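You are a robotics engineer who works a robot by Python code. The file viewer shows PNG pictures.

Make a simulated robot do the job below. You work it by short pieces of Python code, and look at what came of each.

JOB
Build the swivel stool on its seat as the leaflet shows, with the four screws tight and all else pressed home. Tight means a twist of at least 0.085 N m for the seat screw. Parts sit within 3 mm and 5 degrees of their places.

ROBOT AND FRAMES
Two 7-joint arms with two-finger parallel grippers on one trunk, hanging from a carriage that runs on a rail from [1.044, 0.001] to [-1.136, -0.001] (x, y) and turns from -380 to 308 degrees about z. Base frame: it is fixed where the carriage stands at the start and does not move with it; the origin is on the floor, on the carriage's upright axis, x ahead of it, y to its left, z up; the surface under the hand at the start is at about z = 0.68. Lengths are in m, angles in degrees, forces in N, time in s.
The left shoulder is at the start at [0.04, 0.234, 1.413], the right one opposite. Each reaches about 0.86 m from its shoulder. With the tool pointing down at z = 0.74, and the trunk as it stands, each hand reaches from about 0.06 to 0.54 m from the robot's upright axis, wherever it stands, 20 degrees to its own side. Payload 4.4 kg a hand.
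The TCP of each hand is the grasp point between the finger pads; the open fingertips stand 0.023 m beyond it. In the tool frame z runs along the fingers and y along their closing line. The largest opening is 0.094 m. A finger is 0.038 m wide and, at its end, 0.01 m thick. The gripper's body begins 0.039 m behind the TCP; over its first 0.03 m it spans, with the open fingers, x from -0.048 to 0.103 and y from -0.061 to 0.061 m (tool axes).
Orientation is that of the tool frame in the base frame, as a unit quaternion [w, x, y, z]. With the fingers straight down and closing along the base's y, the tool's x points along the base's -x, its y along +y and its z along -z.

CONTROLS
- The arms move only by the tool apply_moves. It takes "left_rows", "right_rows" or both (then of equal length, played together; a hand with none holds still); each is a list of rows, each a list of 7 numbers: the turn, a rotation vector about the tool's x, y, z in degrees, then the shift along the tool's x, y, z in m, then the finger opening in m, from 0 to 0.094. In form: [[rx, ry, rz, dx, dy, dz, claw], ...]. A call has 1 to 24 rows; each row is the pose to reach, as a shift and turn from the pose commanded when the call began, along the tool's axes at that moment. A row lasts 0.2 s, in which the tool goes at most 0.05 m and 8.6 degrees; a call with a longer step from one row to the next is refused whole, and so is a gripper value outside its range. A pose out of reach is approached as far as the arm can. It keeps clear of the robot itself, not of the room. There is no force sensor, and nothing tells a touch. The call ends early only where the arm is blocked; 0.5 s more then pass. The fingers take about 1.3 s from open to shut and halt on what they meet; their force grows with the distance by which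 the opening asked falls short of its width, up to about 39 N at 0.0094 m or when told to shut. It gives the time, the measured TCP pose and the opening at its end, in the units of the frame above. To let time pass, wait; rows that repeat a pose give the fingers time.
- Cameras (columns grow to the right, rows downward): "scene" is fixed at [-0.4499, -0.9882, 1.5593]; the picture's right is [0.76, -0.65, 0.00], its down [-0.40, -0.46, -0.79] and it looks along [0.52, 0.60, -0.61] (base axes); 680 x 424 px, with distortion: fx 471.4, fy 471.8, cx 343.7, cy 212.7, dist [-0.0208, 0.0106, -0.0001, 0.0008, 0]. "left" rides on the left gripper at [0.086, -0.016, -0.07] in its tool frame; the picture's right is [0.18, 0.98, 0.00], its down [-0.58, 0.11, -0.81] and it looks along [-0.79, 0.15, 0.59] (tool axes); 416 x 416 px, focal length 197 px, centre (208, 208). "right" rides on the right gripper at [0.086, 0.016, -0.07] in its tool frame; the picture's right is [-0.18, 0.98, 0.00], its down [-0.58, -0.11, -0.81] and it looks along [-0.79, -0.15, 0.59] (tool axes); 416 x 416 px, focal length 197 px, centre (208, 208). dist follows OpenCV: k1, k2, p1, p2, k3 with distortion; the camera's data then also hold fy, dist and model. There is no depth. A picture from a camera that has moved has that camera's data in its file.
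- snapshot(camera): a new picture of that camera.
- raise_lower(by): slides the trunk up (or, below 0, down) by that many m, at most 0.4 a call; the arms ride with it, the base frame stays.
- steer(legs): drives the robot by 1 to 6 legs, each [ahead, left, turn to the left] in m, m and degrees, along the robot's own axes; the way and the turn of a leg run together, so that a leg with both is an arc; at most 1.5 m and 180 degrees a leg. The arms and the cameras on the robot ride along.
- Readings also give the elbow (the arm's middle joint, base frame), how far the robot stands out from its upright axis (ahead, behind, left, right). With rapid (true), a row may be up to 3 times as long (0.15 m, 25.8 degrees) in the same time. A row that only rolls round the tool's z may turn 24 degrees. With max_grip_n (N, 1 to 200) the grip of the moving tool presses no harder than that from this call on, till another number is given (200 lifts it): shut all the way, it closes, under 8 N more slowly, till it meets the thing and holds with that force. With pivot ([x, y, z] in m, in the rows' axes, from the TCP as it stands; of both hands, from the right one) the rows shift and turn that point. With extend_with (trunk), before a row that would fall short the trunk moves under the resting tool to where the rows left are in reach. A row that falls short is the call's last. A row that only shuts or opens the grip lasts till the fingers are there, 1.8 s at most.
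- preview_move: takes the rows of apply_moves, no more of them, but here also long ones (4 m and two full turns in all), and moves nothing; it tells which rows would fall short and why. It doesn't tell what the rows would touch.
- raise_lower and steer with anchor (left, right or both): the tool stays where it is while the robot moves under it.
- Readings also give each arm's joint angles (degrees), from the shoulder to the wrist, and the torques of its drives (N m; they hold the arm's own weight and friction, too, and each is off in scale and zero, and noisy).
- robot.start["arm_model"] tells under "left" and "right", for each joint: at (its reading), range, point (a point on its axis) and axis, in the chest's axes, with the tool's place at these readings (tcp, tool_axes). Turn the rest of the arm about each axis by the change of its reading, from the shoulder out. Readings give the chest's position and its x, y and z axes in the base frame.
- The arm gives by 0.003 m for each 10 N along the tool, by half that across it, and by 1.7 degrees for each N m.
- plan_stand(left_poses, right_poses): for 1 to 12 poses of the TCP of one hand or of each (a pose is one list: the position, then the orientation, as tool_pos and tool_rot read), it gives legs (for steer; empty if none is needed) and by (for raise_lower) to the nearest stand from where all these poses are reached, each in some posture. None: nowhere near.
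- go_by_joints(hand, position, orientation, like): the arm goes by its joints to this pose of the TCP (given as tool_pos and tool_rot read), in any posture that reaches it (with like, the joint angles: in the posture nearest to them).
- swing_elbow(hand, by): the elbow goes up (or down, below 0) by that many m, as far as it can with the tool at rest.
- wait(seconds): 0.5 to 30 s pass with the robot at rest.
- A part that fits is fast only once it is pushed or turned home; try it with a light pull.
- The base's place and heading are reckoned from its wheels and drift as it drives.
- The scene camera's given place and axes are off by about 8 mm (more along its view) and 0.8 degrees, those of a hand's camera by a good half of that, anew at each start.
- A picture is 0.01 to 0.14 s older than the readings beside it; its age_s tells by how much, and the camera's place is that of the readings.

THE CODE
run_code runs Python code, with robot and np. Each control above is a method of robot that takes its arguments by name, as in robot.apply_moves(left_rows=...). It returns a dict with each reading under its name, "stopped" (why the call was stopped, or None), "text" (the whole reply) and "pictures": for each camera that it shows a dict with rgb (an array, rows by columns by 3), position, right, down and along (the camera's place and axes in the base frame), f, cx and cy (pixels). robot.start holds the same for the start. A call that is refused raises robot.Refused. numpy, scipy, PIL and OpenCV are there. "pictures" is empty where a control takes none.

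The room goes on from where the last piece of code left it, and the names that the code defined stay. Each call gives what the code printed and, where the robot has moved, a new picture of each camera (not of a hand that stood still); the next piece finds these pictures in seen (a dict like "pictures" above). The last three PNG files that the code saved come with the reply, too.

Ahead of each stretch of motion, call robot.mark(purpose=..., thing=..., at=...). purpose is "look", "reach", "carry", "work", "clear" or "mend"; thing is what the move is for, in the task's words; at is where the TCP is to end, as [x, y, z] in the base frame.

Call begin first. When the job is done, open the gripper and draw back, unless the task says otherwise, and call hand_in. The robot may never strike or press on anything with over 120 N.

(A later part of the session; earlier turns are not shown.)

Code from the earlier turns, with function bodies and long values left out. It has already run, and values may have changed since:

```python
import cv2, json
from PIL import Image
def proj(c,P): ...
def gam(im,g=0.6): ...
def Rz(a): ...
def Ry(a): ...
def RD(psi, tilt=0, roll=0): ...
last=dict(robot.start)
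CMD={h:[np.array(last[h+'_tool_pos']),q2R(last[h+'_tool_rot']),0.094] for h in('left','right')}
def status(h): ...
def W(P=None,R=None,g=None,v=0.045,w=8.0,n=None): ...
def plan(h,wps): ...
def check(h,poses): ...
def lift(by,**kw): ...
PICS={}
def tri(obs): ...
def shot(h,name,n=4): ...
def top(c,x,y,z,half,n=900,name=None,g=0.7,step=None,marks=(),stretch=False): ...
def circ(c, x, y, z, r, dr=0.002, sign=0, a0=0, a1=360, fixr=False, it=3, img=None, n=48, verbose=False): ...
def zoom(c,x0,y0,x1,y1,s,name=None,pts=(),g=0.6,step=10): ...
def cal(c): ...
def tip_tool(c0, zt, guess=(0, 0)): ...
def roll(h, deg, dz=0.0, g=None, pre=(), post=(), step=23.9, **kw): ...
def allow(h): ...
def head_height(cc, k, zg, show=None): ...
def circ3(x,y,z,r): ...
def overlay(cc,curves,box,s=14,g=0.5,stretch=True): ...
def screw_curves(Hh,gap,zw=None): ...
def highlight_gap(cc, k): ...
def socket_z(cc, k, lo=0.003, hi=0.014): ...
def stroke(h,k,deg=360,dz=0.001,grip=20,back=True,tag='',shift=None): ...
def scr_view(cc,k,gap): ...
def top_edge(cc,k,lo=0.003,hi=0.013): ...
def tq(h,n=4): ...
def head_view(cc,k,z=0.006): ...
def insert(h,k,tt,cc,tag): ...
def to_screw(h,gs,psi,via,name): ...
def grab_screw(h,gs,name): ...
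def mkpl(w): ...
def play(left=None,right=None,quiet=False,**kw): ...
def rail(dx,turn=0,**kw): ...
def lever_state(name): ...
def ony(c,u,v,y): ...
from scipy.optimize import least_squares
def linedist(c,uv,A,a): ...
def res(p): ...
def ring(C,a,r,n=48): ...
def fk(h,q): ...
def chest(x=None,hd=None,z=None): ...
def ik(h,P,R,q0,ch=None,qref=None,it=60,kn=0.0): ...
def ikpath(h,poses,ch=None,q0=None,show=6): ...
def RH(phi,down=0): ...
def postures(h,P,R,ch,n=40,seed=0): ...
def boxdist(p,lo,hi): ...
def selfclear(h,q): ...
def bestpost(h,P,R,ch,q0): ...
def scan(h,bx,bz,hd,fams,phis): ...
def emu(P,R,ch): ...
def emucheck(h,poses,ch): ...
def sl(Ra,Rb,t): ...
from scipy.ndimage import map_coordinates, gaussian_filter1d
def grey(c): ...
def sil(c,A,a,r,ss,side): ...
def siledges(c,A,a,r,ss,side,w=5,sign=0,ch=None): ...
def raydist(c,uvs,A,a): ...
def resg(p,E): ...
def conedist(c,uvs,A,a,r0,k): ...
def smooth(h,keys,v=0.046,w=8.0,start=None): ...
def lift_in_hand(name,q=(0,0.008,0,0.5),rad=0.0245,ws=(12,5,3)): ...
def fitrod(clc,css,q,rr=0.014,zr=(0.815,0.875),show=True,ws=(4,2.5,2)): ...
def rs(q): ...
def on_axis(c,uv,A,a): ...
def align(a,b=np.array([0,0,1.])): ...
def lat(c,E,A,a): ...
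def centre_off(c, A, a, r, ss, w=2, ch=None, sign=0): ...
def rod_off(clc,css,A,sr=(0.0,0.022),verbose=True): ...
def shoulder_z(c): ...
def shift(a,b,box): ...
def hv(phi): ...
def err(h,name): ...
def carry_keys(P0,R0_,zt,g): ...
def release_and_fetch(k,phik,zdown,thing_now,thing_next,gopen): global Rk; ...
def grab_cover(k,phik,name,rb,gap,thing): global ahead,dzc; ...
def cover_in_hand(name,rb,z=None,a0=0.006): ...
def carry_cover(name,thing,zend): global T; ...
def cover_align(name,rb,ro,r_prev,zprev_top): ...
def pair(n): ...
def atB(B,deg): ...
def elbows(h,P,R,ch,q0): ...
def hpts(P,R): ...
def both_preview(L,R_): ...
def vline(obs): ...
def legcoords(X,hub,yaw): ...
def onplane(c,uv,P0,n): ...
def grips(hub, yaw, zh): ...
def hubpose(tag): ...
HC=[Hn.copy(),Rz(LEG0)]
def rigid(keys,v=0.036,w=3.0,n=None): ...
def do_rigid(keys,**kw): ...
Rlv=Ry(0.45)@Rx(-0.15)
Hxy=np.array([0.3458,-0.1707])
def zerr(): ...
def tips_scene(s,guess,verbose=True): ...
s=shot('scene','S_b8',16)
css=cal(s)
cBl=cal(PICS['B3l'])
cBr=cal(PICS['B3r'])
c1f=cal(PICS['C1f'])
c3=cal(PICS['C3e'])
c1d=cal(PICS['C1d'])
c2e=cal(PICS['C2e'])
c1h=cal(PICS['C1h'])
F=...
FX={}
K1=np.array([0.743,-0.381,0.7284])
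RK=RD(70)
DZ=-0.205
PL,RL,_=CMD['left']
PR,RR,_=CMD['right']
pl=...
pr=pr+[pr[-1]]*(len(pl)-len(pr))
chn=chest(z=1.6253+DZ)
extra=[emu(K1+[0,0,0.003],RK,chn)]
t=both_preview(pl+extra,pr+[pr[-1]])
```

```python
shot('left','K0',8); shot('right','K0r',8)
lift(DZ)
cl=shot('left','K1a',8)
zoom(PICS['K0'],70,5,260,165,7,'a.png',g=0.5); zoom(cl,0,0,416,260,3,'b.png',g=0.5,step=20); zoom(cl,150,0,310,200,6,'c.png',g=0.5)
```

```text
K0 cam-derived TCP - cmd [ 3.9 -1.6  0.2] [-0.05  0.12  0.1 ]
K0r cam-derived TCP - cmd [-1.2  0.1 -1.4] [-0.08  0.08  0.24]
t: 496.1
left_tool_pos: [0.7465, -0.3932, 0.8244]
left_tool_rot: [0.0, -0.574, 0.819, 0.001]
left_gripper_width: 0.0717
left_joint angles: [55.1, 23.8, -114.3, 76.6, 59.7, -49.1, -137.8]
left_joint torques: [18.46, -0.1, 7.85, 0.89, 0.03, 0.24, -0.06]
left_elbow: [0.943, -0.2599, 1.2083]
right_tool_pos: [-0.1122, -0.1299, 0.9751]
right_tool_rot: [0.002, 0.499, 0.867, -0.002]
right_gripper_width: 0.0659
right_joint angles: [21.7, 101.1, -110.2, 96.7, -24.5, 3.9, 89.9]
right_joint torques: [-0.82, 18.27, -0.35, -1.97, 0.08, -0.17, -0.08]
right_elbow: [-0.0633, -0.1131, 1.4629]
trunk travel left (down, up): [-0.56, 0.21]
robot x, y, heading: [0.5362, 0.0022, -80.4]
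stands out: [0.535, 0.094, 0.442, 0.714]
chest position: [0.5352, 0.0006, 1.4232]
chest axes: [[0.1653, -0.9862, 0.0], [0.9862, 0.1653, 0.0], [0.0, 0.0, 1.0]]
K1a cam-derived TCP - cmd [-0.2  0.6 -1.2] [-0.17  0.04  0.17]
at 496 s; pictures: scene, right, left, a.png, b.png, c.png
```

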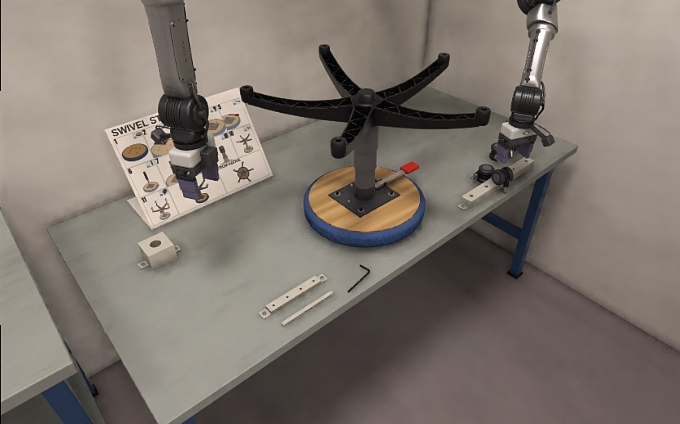

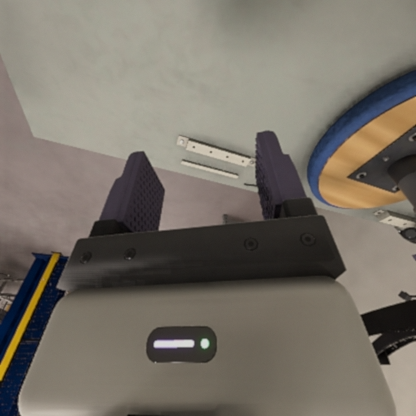

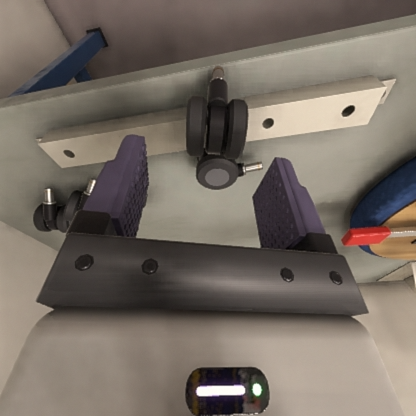

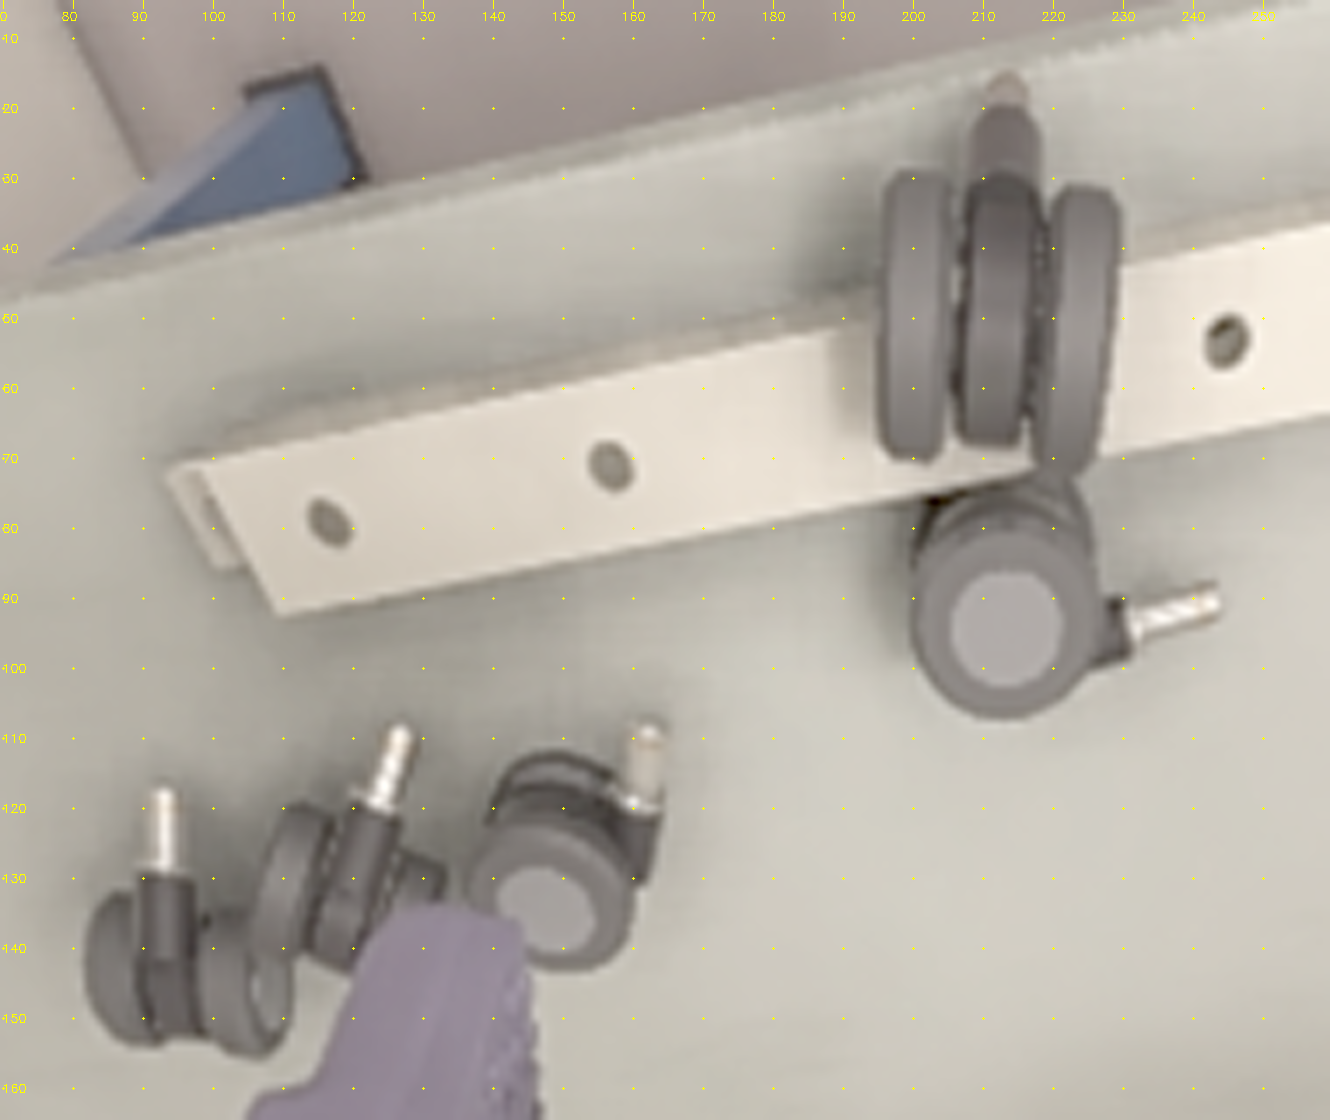

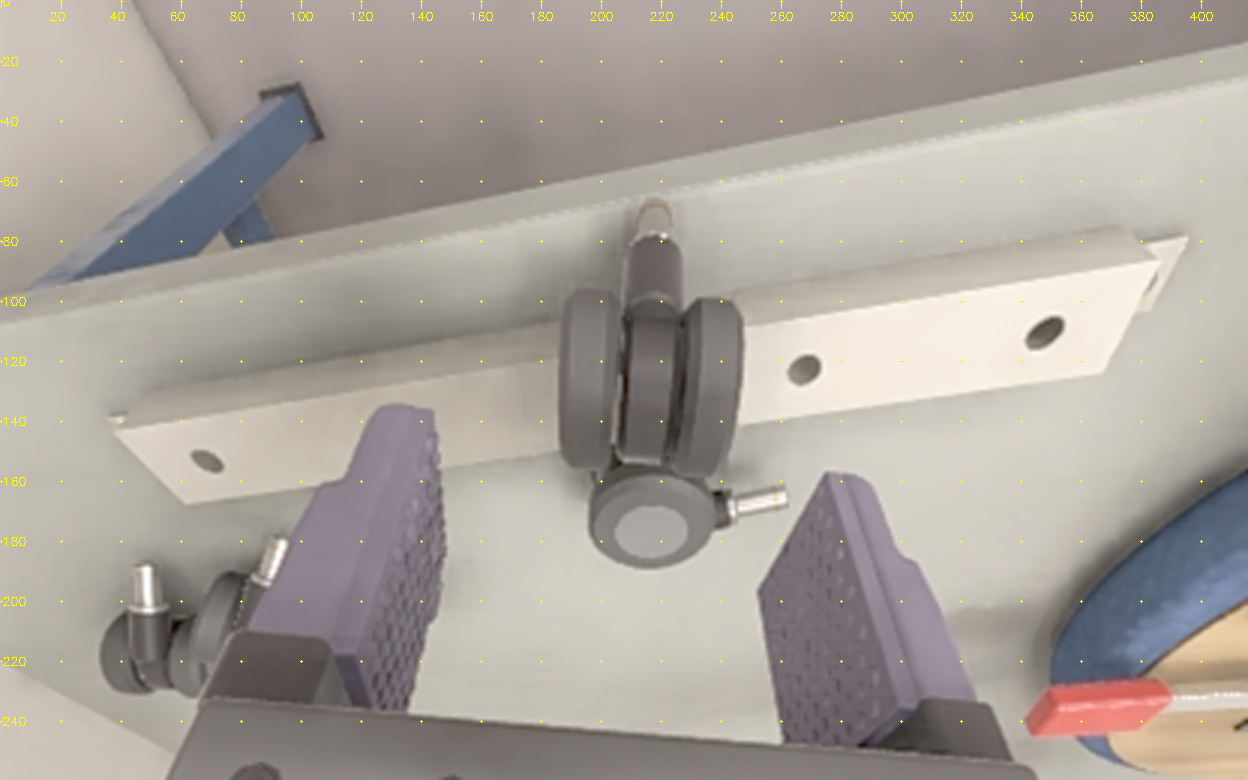

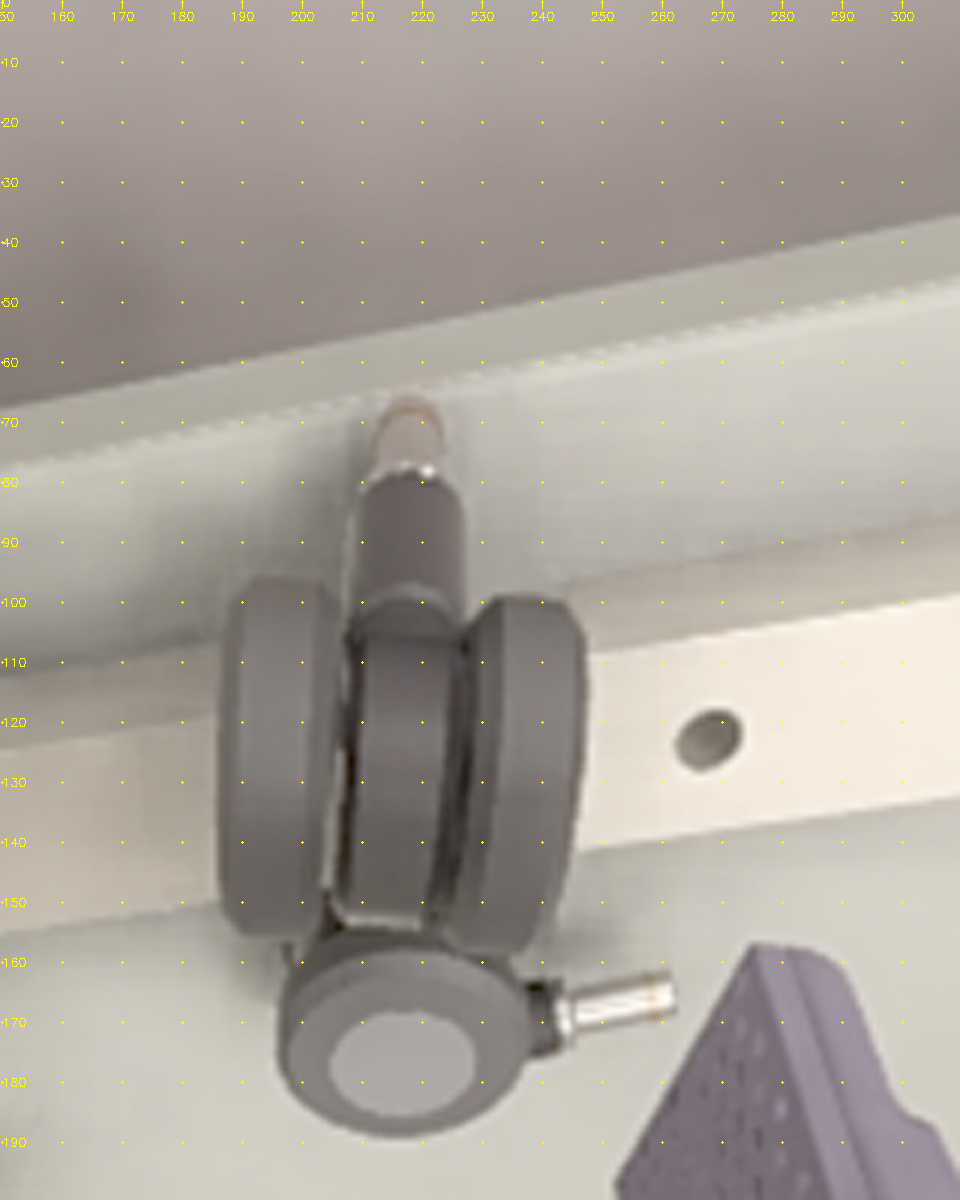

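```python
ca=cal(PICS['K1a']); ck=cal(PICS['K0'])
for z in(0.725,0.727,0.729):
    print(z,[(circ(c,0.751,-0.317,z,0.0142,0.004,-1)*1000).round(1) for c in(ca,ck,c3,cBr)])
top(ca,0.728,-0.31,0.7032,0.042,900,'a.png',g=0.5,stretch=True,step=0.005); top(ca,0.745,-0.317,0.7235,0.042,900,'b.png',g=0.5,stretch=True,step=0.005)
top(ca,0.742,-0.383,0.7284,0.045,900,'c.png',g=0.5,stretch=True,step=0.005)
```

```text
0.725 [array([ 752.4, -314. ,   18.2,  299.9]), array([ 749.1, -312.5,   14.1,  106.3]), array([ 752.9, -316.9,   14.3,  126.9]), array([ 752.6, -319.6,   14.1,  227.4])]
0.727 [array([ 748.3, -313.1,   14.1,  117.9]), array([ 749. , -313.4,   14.1,  104.6]), array([ 750.2, -316.3,   14.2,  126.1]), array([ 751.8, -317.4,   14.1,  225.6])]
0.729 [array([ 748.1, -315.1,   13.9,  113.8]), array([ 748.9, -314.3,   14. ,  103.7]), array([ 747.4, -315.7,   14.1,  125.2]), array([ 751. , -315.2,   14. ,  224.1])]
at 496 s; pictures: a.png, b.png, c.png
```

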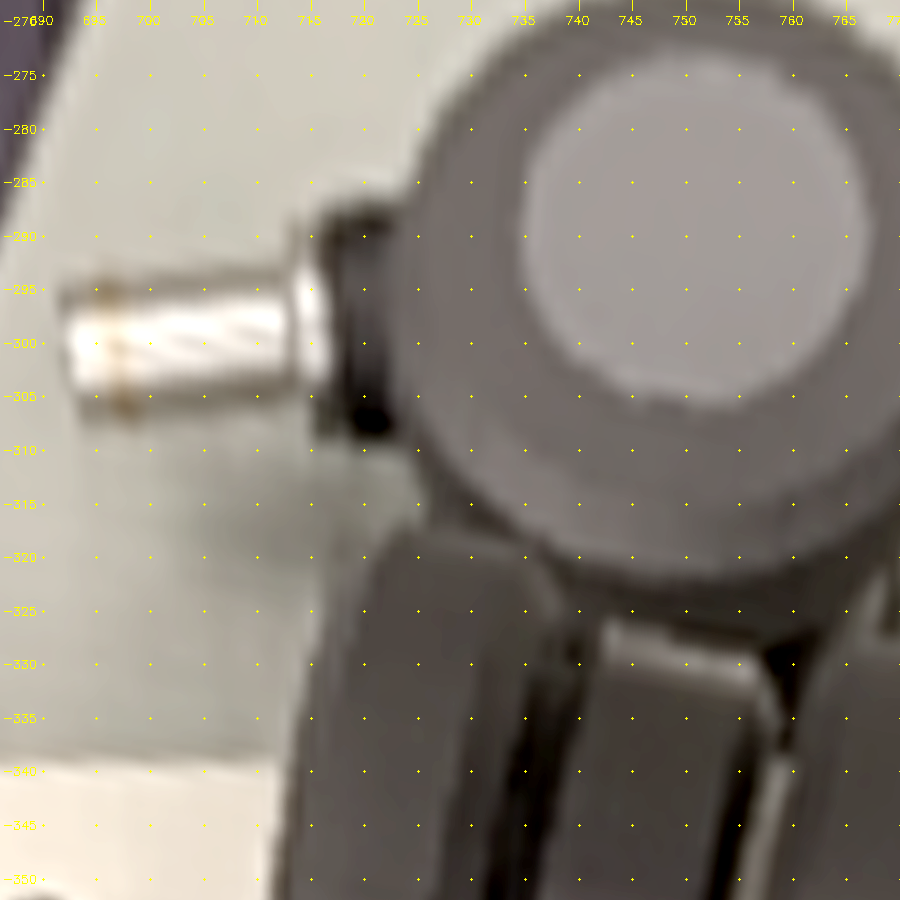

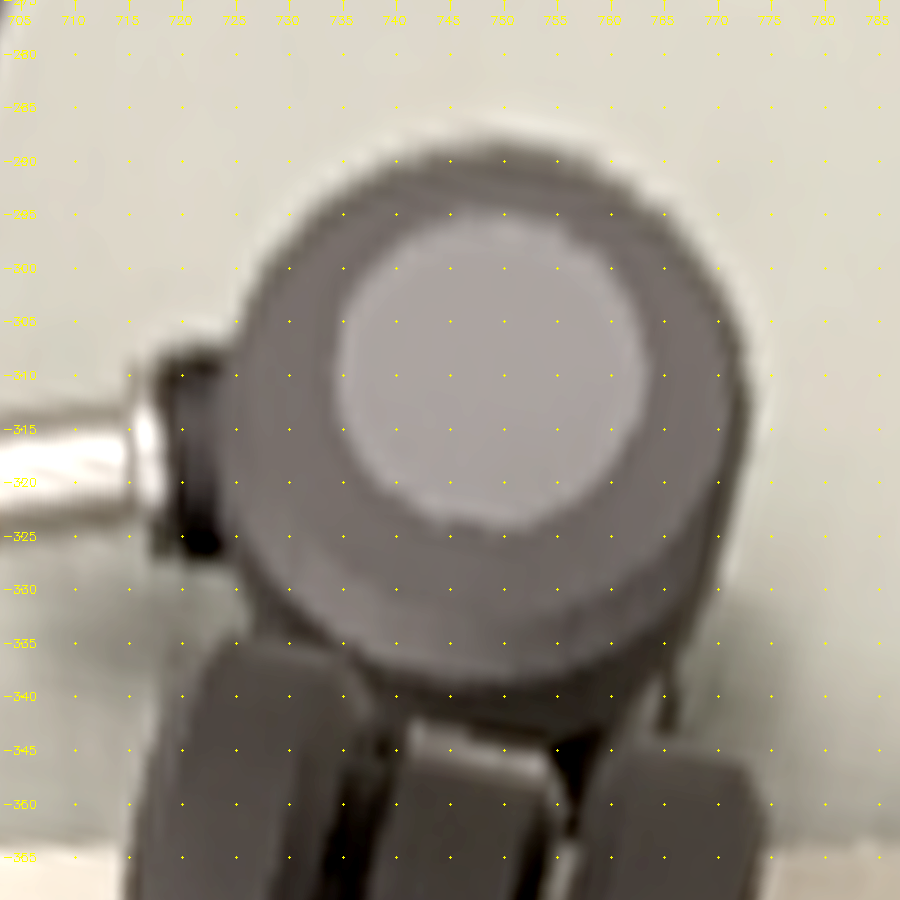

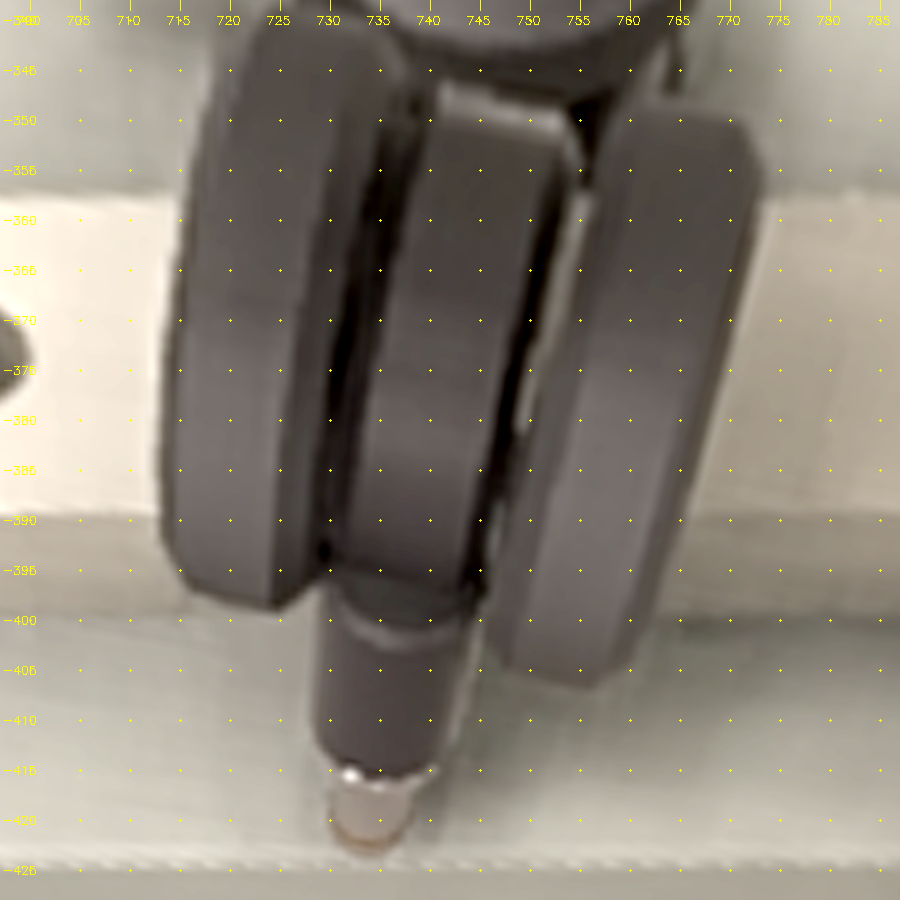

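```python
from scipy.spatial import ConvexHull
CW=0.0237; CR=0.0248; SO=0.018; ZCOL=0.033; ZTIP=0.055
def cparts():
    t=np.linspace(0,2*np.pi,40,endpoint=False); c_,s_=np.cos(t),np.sin(t)
    wr=lambda y,r:np.c_[r*c_,np.full(40,y),r*s_]; sr=lambda z,r:np.c_[SO+r*c_,r*s_,np.full(40,z)]
    parts=[np.vstack([wr(k*CW,0.0142),wr(k*(CW-0.0005),CR-0.003),wr(k*(CW-0.0032),CR),wr(k*0.0115,CR),wr(k*0.0087,CR-0.003)]) for k in(-1,1)]
    parts+=[np.vstack([wr(-0.0065,0.0235),wr(0.0065,0.0235)]),np.vstack([sr(0.0,0.0082),sr(0.0305,0.0082)]),np.vstack([sr(0.0305,0.0075),sr(ZCOL,0.0075)]),np.vstack([sr(ZCOL,0.0055),sr(ZTIP-0.001,0.0055),sr(ZTIP,0.0045)])]
    return parts
CP=cparts()
def coutline(c,X,R):
    out=[]
    for p in CP:
        u=proj(c,X+p@R.T); out.append(u[ConvexHull(u).vertices])
    return out
def cdraw(c,poses,box,s=6,g=0.5,extra=()):
    x0,y0,x1,y1=box; im=cv2.resize(gam(c['rgb'][y0:y1,x0:x1],g),None,fx=s,fy=s,interpolation=cv2.INTER_CUBIC).copy()
    for X,R in poses:
        for u in coutline(c,X,R): cv2.polylines(im,[np.round(((u-[x0,y0]+0.5)*s-0.5)*16).astype(np.int32)],True,(255,0,0),1,cv2.LINE_AA,4)
    for C in extra: cv2.polylines(im,[np.round(((proj(c,C)-[x0,y0]+0.5)*s-0.5)*16).astype(np.int32)],True,(0,255,0),1,cv2.LINE_AA,4)
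    return im
def cedges(c,X,R,w,use=(0,1,3,4,5),mask=None):
    # edge points along the model's outer outline; returns model points (local), image normals, found image points
    outs=coutline(c,X,R); I=grey(c); ts=np.arange(-w,w+0.01,0.1); res=[]
    for k in use:
        U=proj(c,X+CP[k]@R.T); hv_=ConvexHull(U).vertices
        for a,b in zip(hv_,np.roll(hv_,-1)):
            L=np.linalg.norm(U[b]-U[a])
            if L<0.3: continue
            t_=(U[b]-U[a])/L; n=np.array([t_[1],-t_[0]])
            for f in (np.arange(max(1,int(L/2)))+0.5)/max(1,int(L/2)):
                u=U[a]+f*(U[b]-U[a])
                if not(3<u[0]<I.shape[1]-4 and 3<u[1]<I.shape[0]-4): continue
                if any(j!=k and cv2.pointPolygonTest(outs[j].astype(np.float32),tuple(map(float,u)),True)>-1.0 for j in range(6)): continue
                if mask is not None and mask(u): continue
                pr=map_coordinates(I,[u[1]+ts*n[1],u[0]+ts*n[0]],order=3,mode='nearest',prefilter=False); g=gaussian_filter1d(pr,4,order=1)
                g=g if k<4 else np.abs(g); i=g.argmax()
                if 0<i<len(ts)-1 and g[i]>0.0015: res.append((CP[k][a]+f*(CP[k][b]-CP[k][a]),n,u+ts[i]*n,k))
    return res
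def cfit(cams,posef,q0,ws=(4,2.5,1.5),masks=None,use=(0,1,3,4,5),scale=None):
    q=np.array(q0,float)
    for w in ws:
        E=[cedges(c,*posef(q),w,use,masks[i] if masks else None) for i,c in enumerate(cams)]
        def rs(q):
            X,R=posef(q); return np.concatenate([((proj(c,X+np.array([e[0] for e in Ei])@R.T)-np.array([e[2] for e in Ei]))*np.array([e[1] for e in Ei])).sum(1) for c,Ei in zip(cams,E) if Ei])
        r=least_squares(rs,q,loss='cauchy',f_scale=0.4); q=r.x
    print('fit',q.round(2),'n',len(r.fun),'median px',np.median(np.abs(r.fun)).round(2)); return q
# upright or on its wheels: heading of the stem's side, pitch of the stem toward that side
def upright(q): return np.array(q[:3])/1000,Rz(q[3])@Ry(-q[4])@np.array([[1,0,0],[0,-1,0],[0,0,-1.]])
q1=cfit([ca,ck],upright,[743,-381,728,-105,5]); K1,RK1=upright(q1); print('tip',K1+RK1@[SO,0,ZTIP])
Image.fromarray(np.hstack([cdraw(ca,[(K1,RK1)],(170,50,270,170),7),cdraw(ck,[(K1,RK1)],(185,10,240,80),12)])).save('a.png')
```

```text
fit [ 742.24 -379.72  734.19 -107.68    7.44] n 189 median px 0.48
tip [ 0.73465557 -0.40351563  0.68198767]
at 496 s; pictures: a.png
```

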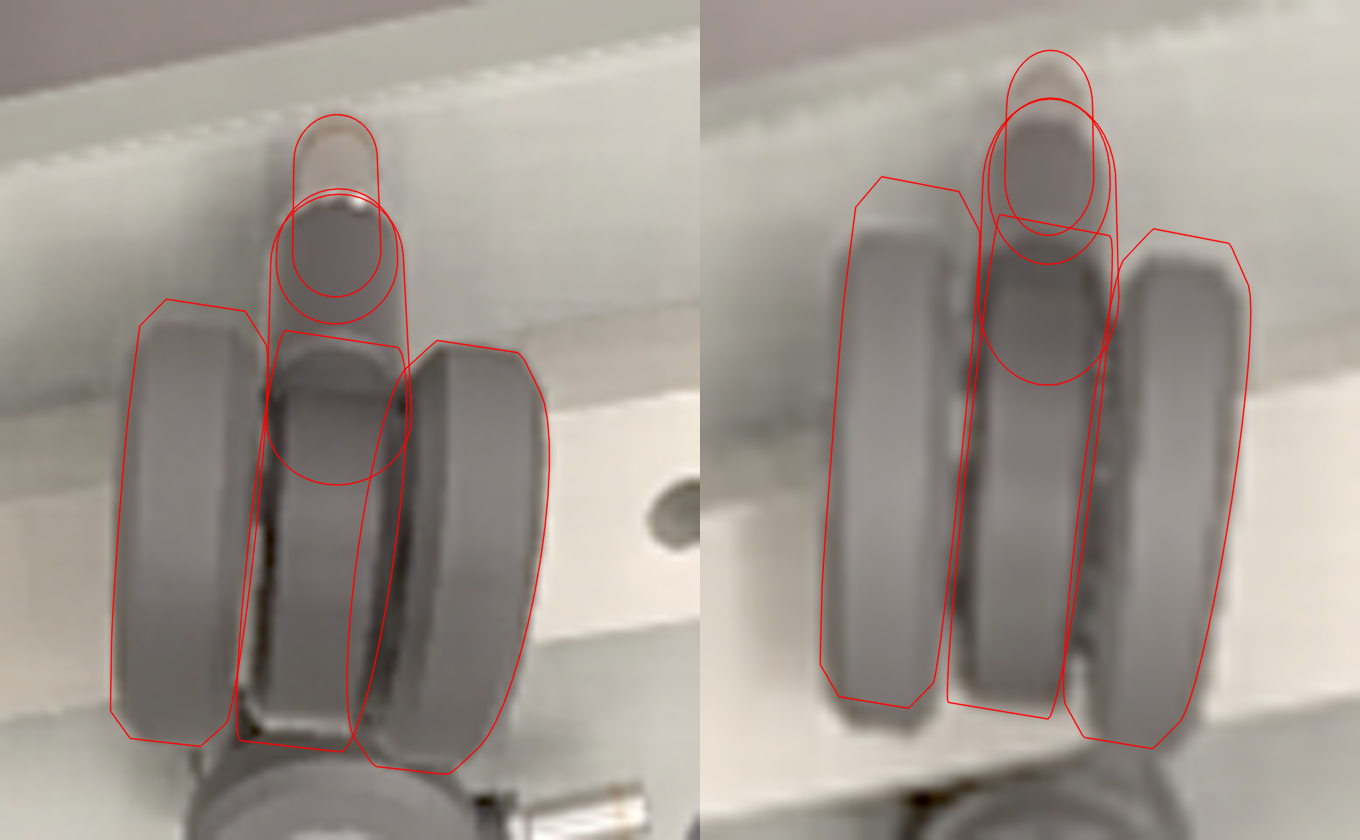

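```python
import inspect
print(CW,CR,SO,ZCOL,ZTIP)
status('left'); status('right')
shot('left','K1b'); shot('scene','sK1b')
```

```text
0.0237 0.0248 0.018 0.033 0.055
left t 496.1 P [ 0.7465 -0.3932  0.8244] err mm [0. 0. 0.] rot err [0. 0. 0.] g 0.0717
   q [55.1, 23.8, -114.3, 76.6, 59.7, -49.1, -137.8] tau [18.46, -0.1, 7.85, 0.89, 0.03, 0.24, -0.06] elbow [0.943, -0.2599, 1.2083]
right t 496.1 P [-0.1122 -0.1299  0.9751] err mm [0. 0. 0.] rot err [0. 0. 0.] g 0.0659
   q [21.7, 101.1, -110.2, 96.7, -24.5, 3.9, 89.9] tau [-0.82, 18.27, -0.35, -1.97, 0.08, -0.17, -0.08] elbow [-0.0633, -0.1131, 1.4629]
K1b cam-derived TCP - cmd [-0.2  0.6 -1.2] [-0.17  0.04  0.17]
at 496 s; pictures: none, as the robot has not moved
```

```python
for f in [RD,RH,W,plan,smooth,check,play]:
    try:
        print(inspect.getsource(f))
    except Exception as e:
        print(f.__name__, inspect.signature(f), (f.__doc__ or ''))
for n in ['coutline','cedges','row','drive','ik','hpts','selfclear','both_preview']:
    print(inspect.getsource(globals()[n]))
print(CP if not hasattr(CP,'shape') else CP.shape, type(CP))
Image.fromarray(cv2.resize(gam(PICS['K1b']['rgb'],0.6),None,fx=2.5,fy=2.5,interpolation=cv2.INTER_CUBIC)).save('a.png')
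Image.fromarray(cv2.resize(gam(PICS['sK1b']['rgb'],0.7),None,fx=2,fy=2,interpolation=cv2.INTER_CUBIC)).save('b.png')
```

```text
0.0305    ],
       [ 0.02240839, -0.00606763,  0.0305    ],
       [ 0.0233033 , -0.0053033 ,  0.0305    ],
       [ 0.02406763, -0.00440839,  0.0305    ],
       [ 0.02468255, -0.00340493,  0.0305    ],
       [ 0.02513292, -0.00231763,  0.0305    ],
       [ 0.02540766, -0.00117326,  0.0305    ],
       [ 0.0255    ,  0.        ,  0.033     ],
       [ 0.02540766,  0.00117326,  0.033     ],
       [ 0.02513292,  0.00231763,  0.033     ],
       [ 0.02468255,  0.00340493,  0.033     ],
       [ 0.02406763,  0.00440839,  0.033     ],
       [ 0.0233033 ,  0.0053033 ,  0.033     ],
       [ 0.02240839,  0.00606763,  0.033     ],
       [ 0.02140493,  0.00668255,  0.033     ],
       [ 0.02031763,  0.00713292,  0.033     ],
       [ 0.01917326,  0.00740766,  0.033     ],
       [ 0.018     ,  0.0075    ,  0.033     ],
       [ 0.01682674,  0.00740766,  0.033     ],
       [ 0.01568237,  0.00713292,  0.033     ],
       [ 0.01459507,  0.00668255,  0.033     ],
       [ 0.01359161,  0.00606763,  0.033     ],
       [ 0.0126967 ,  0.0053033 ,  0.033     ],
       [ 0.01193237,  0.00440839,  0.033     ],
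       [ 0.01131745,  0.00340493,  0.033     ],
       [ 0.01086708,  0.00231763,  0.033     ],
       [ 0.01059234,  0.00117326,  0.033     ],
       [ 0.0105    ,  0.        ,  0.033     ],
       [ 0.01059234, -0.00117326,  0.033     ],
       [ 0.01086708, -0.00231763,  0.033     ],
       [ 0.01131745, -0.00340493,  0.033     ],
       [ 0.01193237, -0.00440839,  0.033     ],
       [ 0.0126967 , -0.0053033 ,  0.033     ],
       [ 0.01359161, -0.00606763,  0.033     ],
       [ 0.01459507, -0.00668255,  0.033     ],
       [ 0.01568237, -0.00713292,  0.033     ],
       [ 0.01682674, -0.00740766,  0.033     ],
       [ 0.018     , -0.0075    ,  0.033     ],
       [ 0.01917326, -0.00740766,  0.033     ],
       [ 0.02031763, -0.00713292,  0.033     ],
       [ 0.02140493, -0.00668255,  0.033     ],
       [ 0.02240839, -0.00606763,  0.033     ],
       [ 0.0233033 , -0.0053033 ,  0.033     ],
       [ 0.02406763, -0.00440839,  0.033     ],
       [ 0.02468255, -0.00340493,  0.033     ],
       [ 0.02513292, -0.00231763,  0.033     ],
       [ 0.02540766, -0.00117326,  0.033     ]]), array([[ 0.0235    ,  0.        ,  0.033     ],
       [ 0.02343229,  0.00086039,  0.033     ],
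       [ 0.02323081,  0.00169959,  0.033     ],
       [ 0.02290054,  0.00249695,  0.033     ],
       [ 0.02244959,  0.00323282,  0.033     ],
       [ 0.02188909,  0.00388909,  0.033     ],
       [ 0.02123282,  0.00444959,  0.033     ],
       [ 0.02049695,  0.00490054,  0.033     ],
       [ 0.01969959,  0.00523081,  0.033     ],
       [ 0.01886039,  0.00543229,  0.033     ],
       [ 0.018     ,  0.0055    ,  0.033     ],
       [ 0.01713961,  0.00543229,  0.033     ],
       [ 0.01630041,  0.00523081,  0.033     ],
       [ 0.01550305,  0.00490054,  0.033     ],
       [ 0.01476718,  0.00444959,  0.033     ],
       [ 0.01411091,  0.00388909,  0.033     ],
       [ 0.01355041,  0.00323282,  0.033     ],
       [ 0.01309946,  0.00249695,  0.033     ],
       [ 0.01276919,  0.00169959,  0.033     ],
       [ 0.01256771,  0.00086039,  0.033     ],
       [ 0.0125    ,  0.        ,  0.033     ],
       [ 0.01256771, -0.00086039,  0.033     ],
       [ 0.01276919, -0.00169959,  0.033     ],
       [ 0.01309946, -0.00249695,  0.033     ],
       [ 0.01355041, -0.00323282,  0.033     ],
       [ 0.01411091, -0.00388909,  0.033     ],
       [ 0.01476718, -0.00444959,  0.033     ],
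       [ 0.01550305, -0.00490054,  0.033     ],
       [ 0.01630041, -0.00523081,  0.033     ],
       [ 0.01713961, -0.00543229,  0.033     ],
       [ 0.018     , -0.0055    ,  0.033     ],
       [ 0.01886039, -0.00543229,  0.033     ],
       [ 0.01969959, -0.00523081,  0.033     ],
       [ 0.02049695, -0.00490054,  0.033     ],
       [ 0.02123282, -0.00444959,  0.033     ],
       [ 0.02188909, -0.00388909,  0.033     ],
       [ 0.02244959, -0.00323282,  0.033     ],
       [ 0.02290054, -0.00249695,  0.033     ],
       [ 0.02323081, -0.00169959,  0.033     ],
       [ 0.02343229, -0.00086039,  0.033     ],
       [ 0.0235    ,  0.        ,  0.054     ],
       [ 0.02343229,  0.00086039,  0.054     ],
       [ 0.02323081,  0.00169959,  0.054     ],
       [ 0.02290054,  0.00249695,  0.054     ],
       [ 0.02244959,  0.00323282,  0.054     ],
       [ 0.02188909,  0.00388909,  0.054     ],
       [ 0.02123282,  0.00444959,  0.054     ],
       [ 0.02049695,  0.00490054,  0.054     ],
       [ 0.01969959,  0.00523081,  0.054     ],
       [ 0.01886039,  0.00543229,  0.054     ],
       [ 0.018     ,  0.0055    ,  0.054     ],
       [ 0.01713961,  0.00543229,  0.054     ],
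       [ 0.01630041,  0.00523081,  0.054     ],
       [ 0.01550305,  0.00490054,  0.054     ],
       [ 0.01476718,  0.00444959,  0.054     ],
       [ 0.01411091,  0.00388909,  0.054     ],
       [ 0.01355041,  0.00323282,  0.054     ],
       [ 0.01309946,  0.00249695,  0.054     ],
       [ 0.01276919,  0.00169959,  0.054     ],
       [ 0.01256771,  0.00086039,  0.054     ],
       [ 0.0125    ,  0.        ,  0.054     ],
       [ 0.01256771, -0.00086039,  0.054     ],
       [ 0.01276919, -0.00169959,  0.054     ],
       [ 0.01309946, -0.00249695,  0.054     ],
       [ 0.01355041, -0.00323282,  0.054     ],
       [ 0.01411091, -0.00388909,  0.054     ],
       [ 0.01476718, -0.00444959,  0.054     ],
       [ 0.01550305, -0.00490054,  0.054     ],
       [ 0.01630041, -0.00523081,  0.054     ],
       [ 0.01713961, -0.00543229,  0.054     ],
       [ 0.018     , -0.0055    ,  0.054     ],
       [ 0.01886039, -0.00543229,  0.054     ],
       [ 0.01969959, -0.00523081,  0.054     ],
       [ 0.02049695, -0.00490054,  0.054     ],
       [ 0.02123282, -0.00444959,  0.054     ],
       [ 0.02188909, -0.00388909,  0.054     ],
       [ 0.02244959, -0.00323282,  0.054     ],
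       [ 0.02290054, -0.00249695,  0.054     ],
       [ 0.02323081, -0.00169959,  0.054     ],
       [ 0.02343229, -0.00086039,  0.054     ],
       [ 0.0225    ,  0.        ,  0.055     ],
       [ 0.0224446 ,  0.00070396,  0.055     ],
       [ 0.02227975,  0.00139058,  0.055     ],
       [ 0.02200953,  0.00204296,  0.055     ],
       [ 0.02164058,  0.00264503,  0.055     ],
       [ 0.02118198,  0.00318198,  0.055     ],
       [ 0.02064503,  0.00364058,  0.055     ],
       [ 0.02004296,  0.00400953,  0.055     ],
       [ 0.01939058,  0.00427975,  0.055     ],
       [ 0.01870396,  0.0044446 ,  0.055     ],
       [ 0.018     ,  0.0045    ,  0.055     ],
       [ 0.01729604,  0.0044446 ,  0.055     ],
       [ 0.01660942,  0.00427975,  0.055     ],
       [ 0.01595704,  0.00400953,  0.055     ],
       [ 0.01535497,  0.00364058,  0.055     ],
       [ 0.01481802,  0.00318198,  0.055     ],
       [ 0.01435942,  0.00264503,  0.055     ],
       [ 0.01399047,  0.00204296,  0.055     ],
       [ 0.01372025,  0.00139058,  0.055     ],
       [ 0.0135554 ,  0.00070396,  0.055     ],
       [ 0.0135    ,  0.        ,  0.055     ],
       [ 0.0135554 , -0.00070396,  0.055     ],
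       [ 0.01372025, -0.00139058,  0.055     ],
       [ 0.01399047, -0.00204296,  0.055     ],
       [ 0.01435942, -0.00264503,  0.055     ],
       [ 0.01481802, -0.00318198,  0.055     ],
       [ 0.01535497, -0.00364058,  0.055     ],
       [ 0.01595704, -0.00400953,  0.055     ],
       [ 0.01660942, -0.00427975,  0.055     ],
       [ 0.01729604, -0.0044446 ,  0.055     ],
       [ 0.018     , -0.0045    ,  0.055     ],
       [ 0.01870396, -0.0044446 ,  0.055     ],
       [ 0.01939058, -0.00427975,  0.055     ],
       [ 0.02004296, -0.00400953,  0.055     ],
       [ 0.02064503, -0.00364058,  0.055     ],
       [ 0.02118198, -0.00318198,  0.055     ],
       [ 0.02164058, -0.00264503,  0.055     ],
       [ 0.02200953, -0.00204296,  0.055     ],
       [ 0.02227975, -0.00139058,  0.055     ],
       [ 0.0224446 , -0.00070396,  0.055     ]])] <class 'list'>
at 496 s; pictures: a.png, b.png
```

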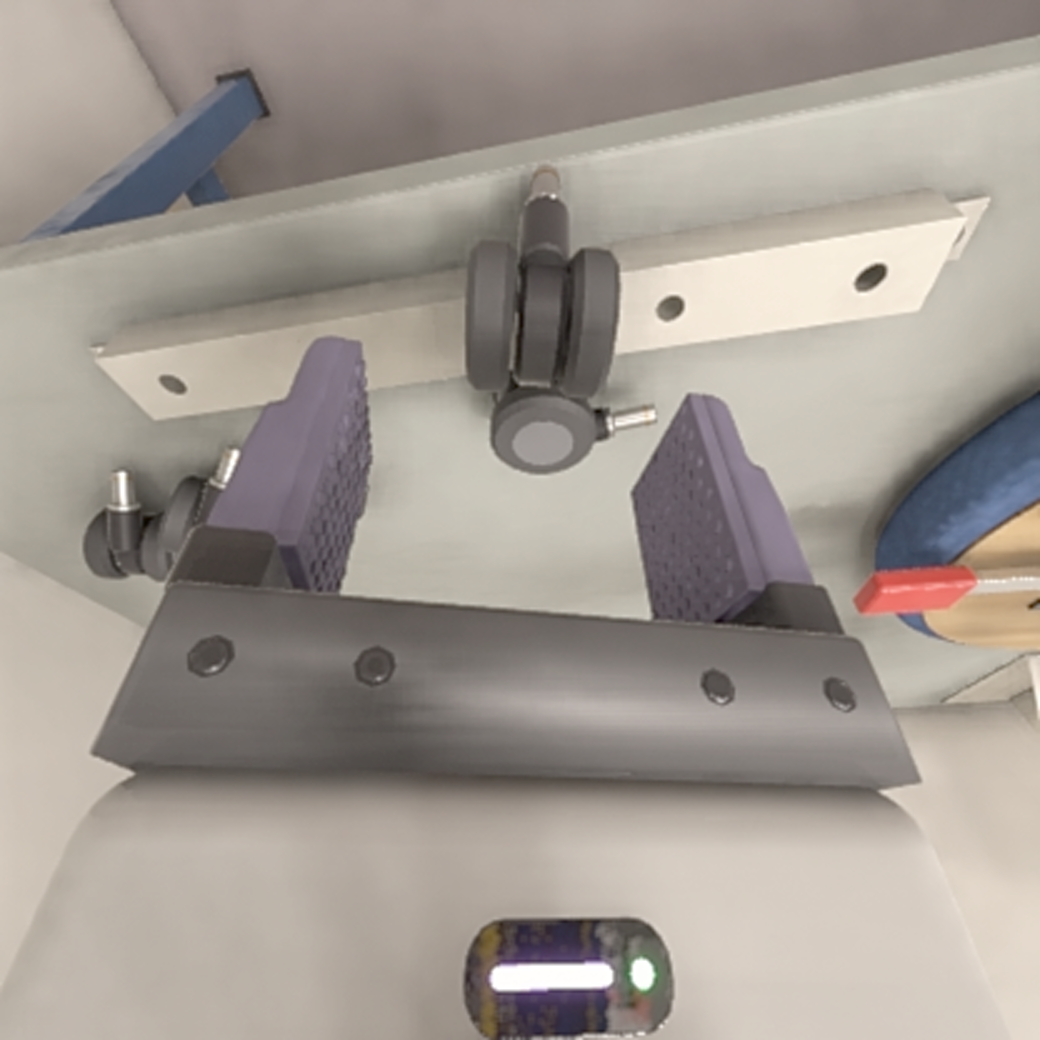

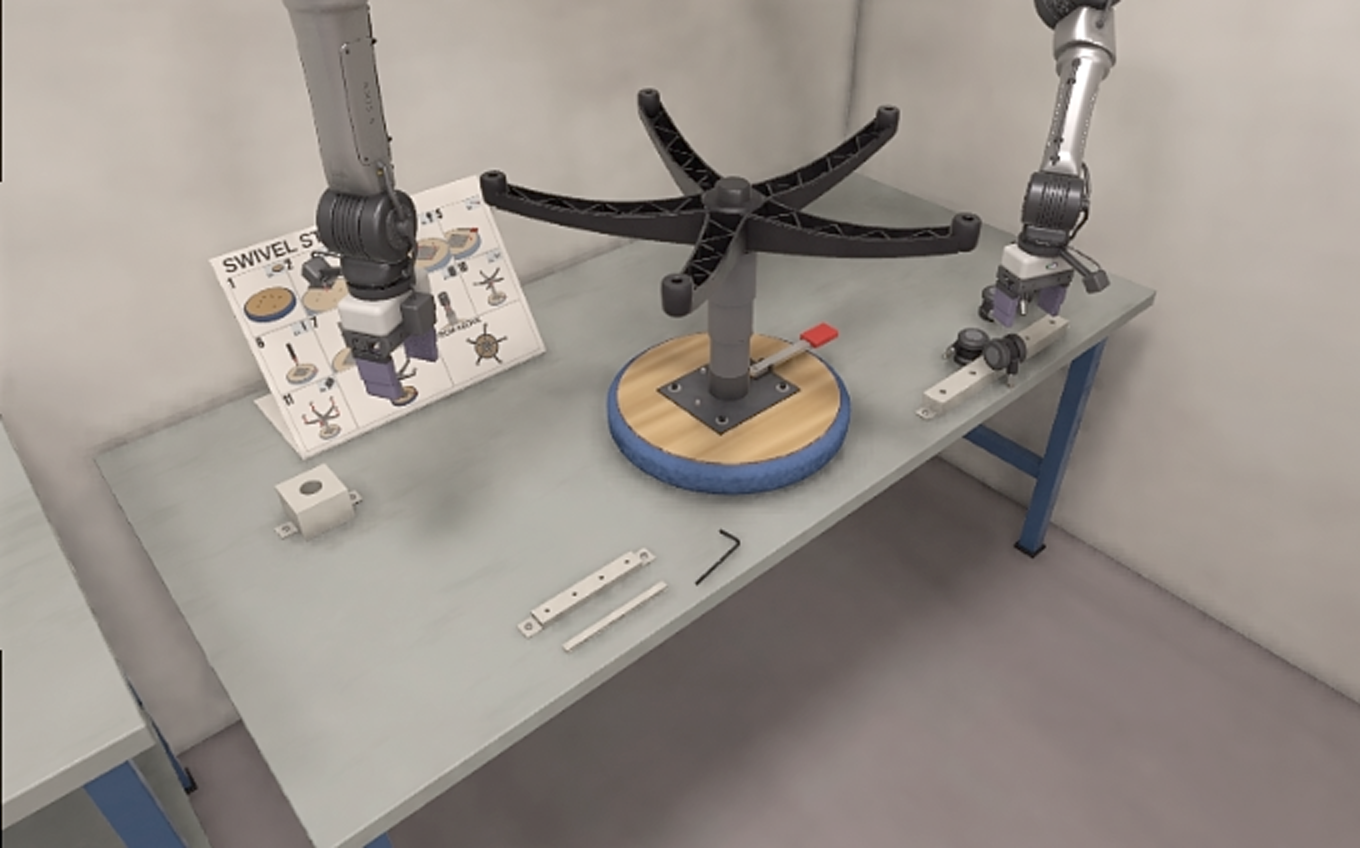

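```python
print([ (p[:,0].min().round(4),p[:,0].max().round(4),p[:,1].min().round(4),p[:,1].max().round(4),p[:,2].min().round(4),p[:,2].max().round(4)) for p in CP])
cb=cal(PICS['K1b']); 
Image.fromarray(cdraw(cb,[upright([742,-380,728,-107,6])],(175,55,265,175),8)).save('a.png')
```

```text
[(np.float64(-0.0248), np.float64(0.0248), np.float64(-0.0237), np.float64(-0.0087), np.float64(-0.0248), np.float64(0.0248)), (np.float64(-0.0248), np.float64(0.0248), np.float64(0.0087), np.float64(0.0237), np.float64(-0.0248), np.float64(0.0248)), (np.float64(-0.0235), np.float64(0.0235), np.float64(-0.0065), np.float64(0.0065), np.float64(-0.0235), np.float64(0.0235)), (np.float64(0.0098), np.float64(0.0262), np.float64(-0.0082), np.float64(0.0082), np.float64(0.0), np.float64(0.0305)), (np.float64(0.0105), np.float64(0.0255), np.float64(-0.0075), np.float64(0.0075), np.float64(0.0305), np.float64(0.033)), (np.float64(0.0125), np.float64(0.0235), np.float64(-0.0055), np.float64(0.0055), np.float64(0.033), np.float64(0.055))]
at 496 s; pictures: a.png
```

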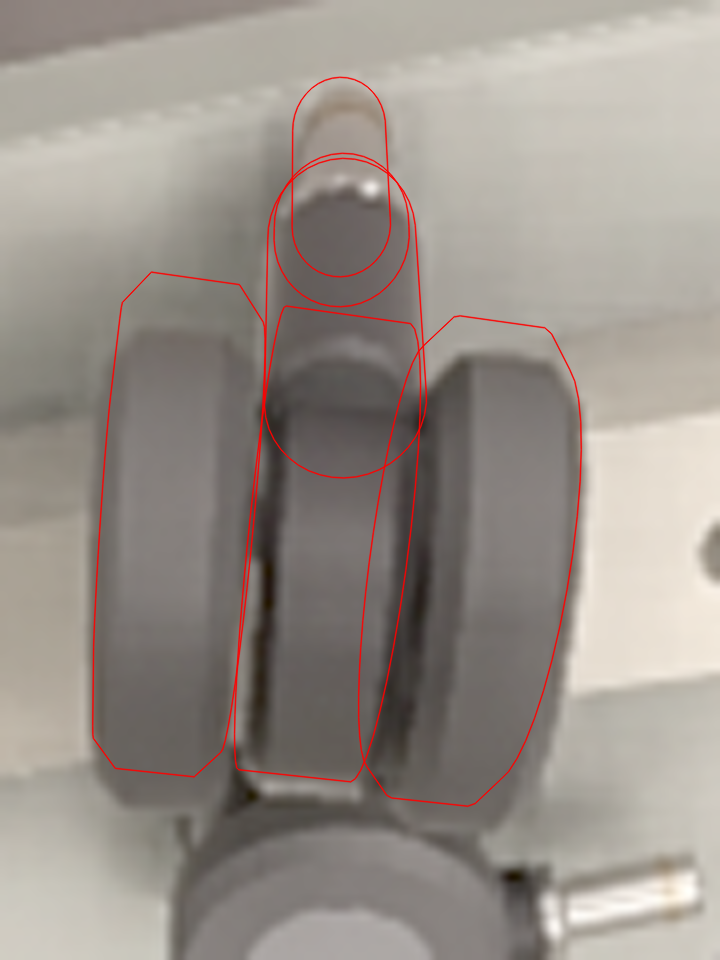

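```python
cs=cal(PICS['sK1b'])
for p0 in (6,18):
    q=cfit([cb,ck],lambda q:upright([q[0],q[1],727.3,q[2],q[3]]),[743,-376,-107,p0])
    q5=cfit([cb,ck],upright,[q[0],q[1],727.3,q[2],q[3]])
X,R=upright([q[0],q[1],727.3,q[2],q[3]]); print('tip',X+R@[SO,0,ZTIP])
X5,R5=upright(q5); print('tip',X5+R5@[SO,0,ZTIP])
Image.fromarray(np.hstack([cdraw(cb,[(X,R)],(175,55,265,175),7),cdraw(cb,[(X5,R5)],(175,55,265,175),7)])).save('a.png')
u=proj(ck,X[None])[0].round().astype(int); print(u)
Image.fromarray(np.hstack([cdraw(ck,[(X,R)],(max(0,u[0]-30),max(0,u[1]-35),u[0]+30,u[1]+35),10),cdraw(ck,[(X5,R5)],(max(0,u[0]-30),max(0,u[1]-35),u[0]+30,u[1]+35),10)])).save('b.png')
u=proj(cs,X[None])[0].round().astype(int)
Image.fromarray(np.hstack([cdraw(cs,[(X,R)],(u[0]-25,u[1]-22,u[0]+25,u[1]+28),14),cdraw(cs,[],(u[0]-25,u[1]-22,u[0]+25,u[1]+28),14)])).save('c.png')
```

```text
fit [ 742.59 -374.53 -106.54   11.79] n 176 median px 0.45
fit [ 742.16 -379.12  735.54 -105.56    7.78] n 192 median px 0.48
fit [ 742.45 -374.64 -106.19   11.62] n 181 median px 0.4
fit [ 742.2  -379.03  735.35 -105.92    7.82] n 194 median px 0.46
tip [ 0.73444256 -0.40220277  0.67705056]
tip [ 0.73525654 -0.40337584  0.6833068 ]
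[212  52]
at 496 s; pictures: a.png, b.png, c.png
```

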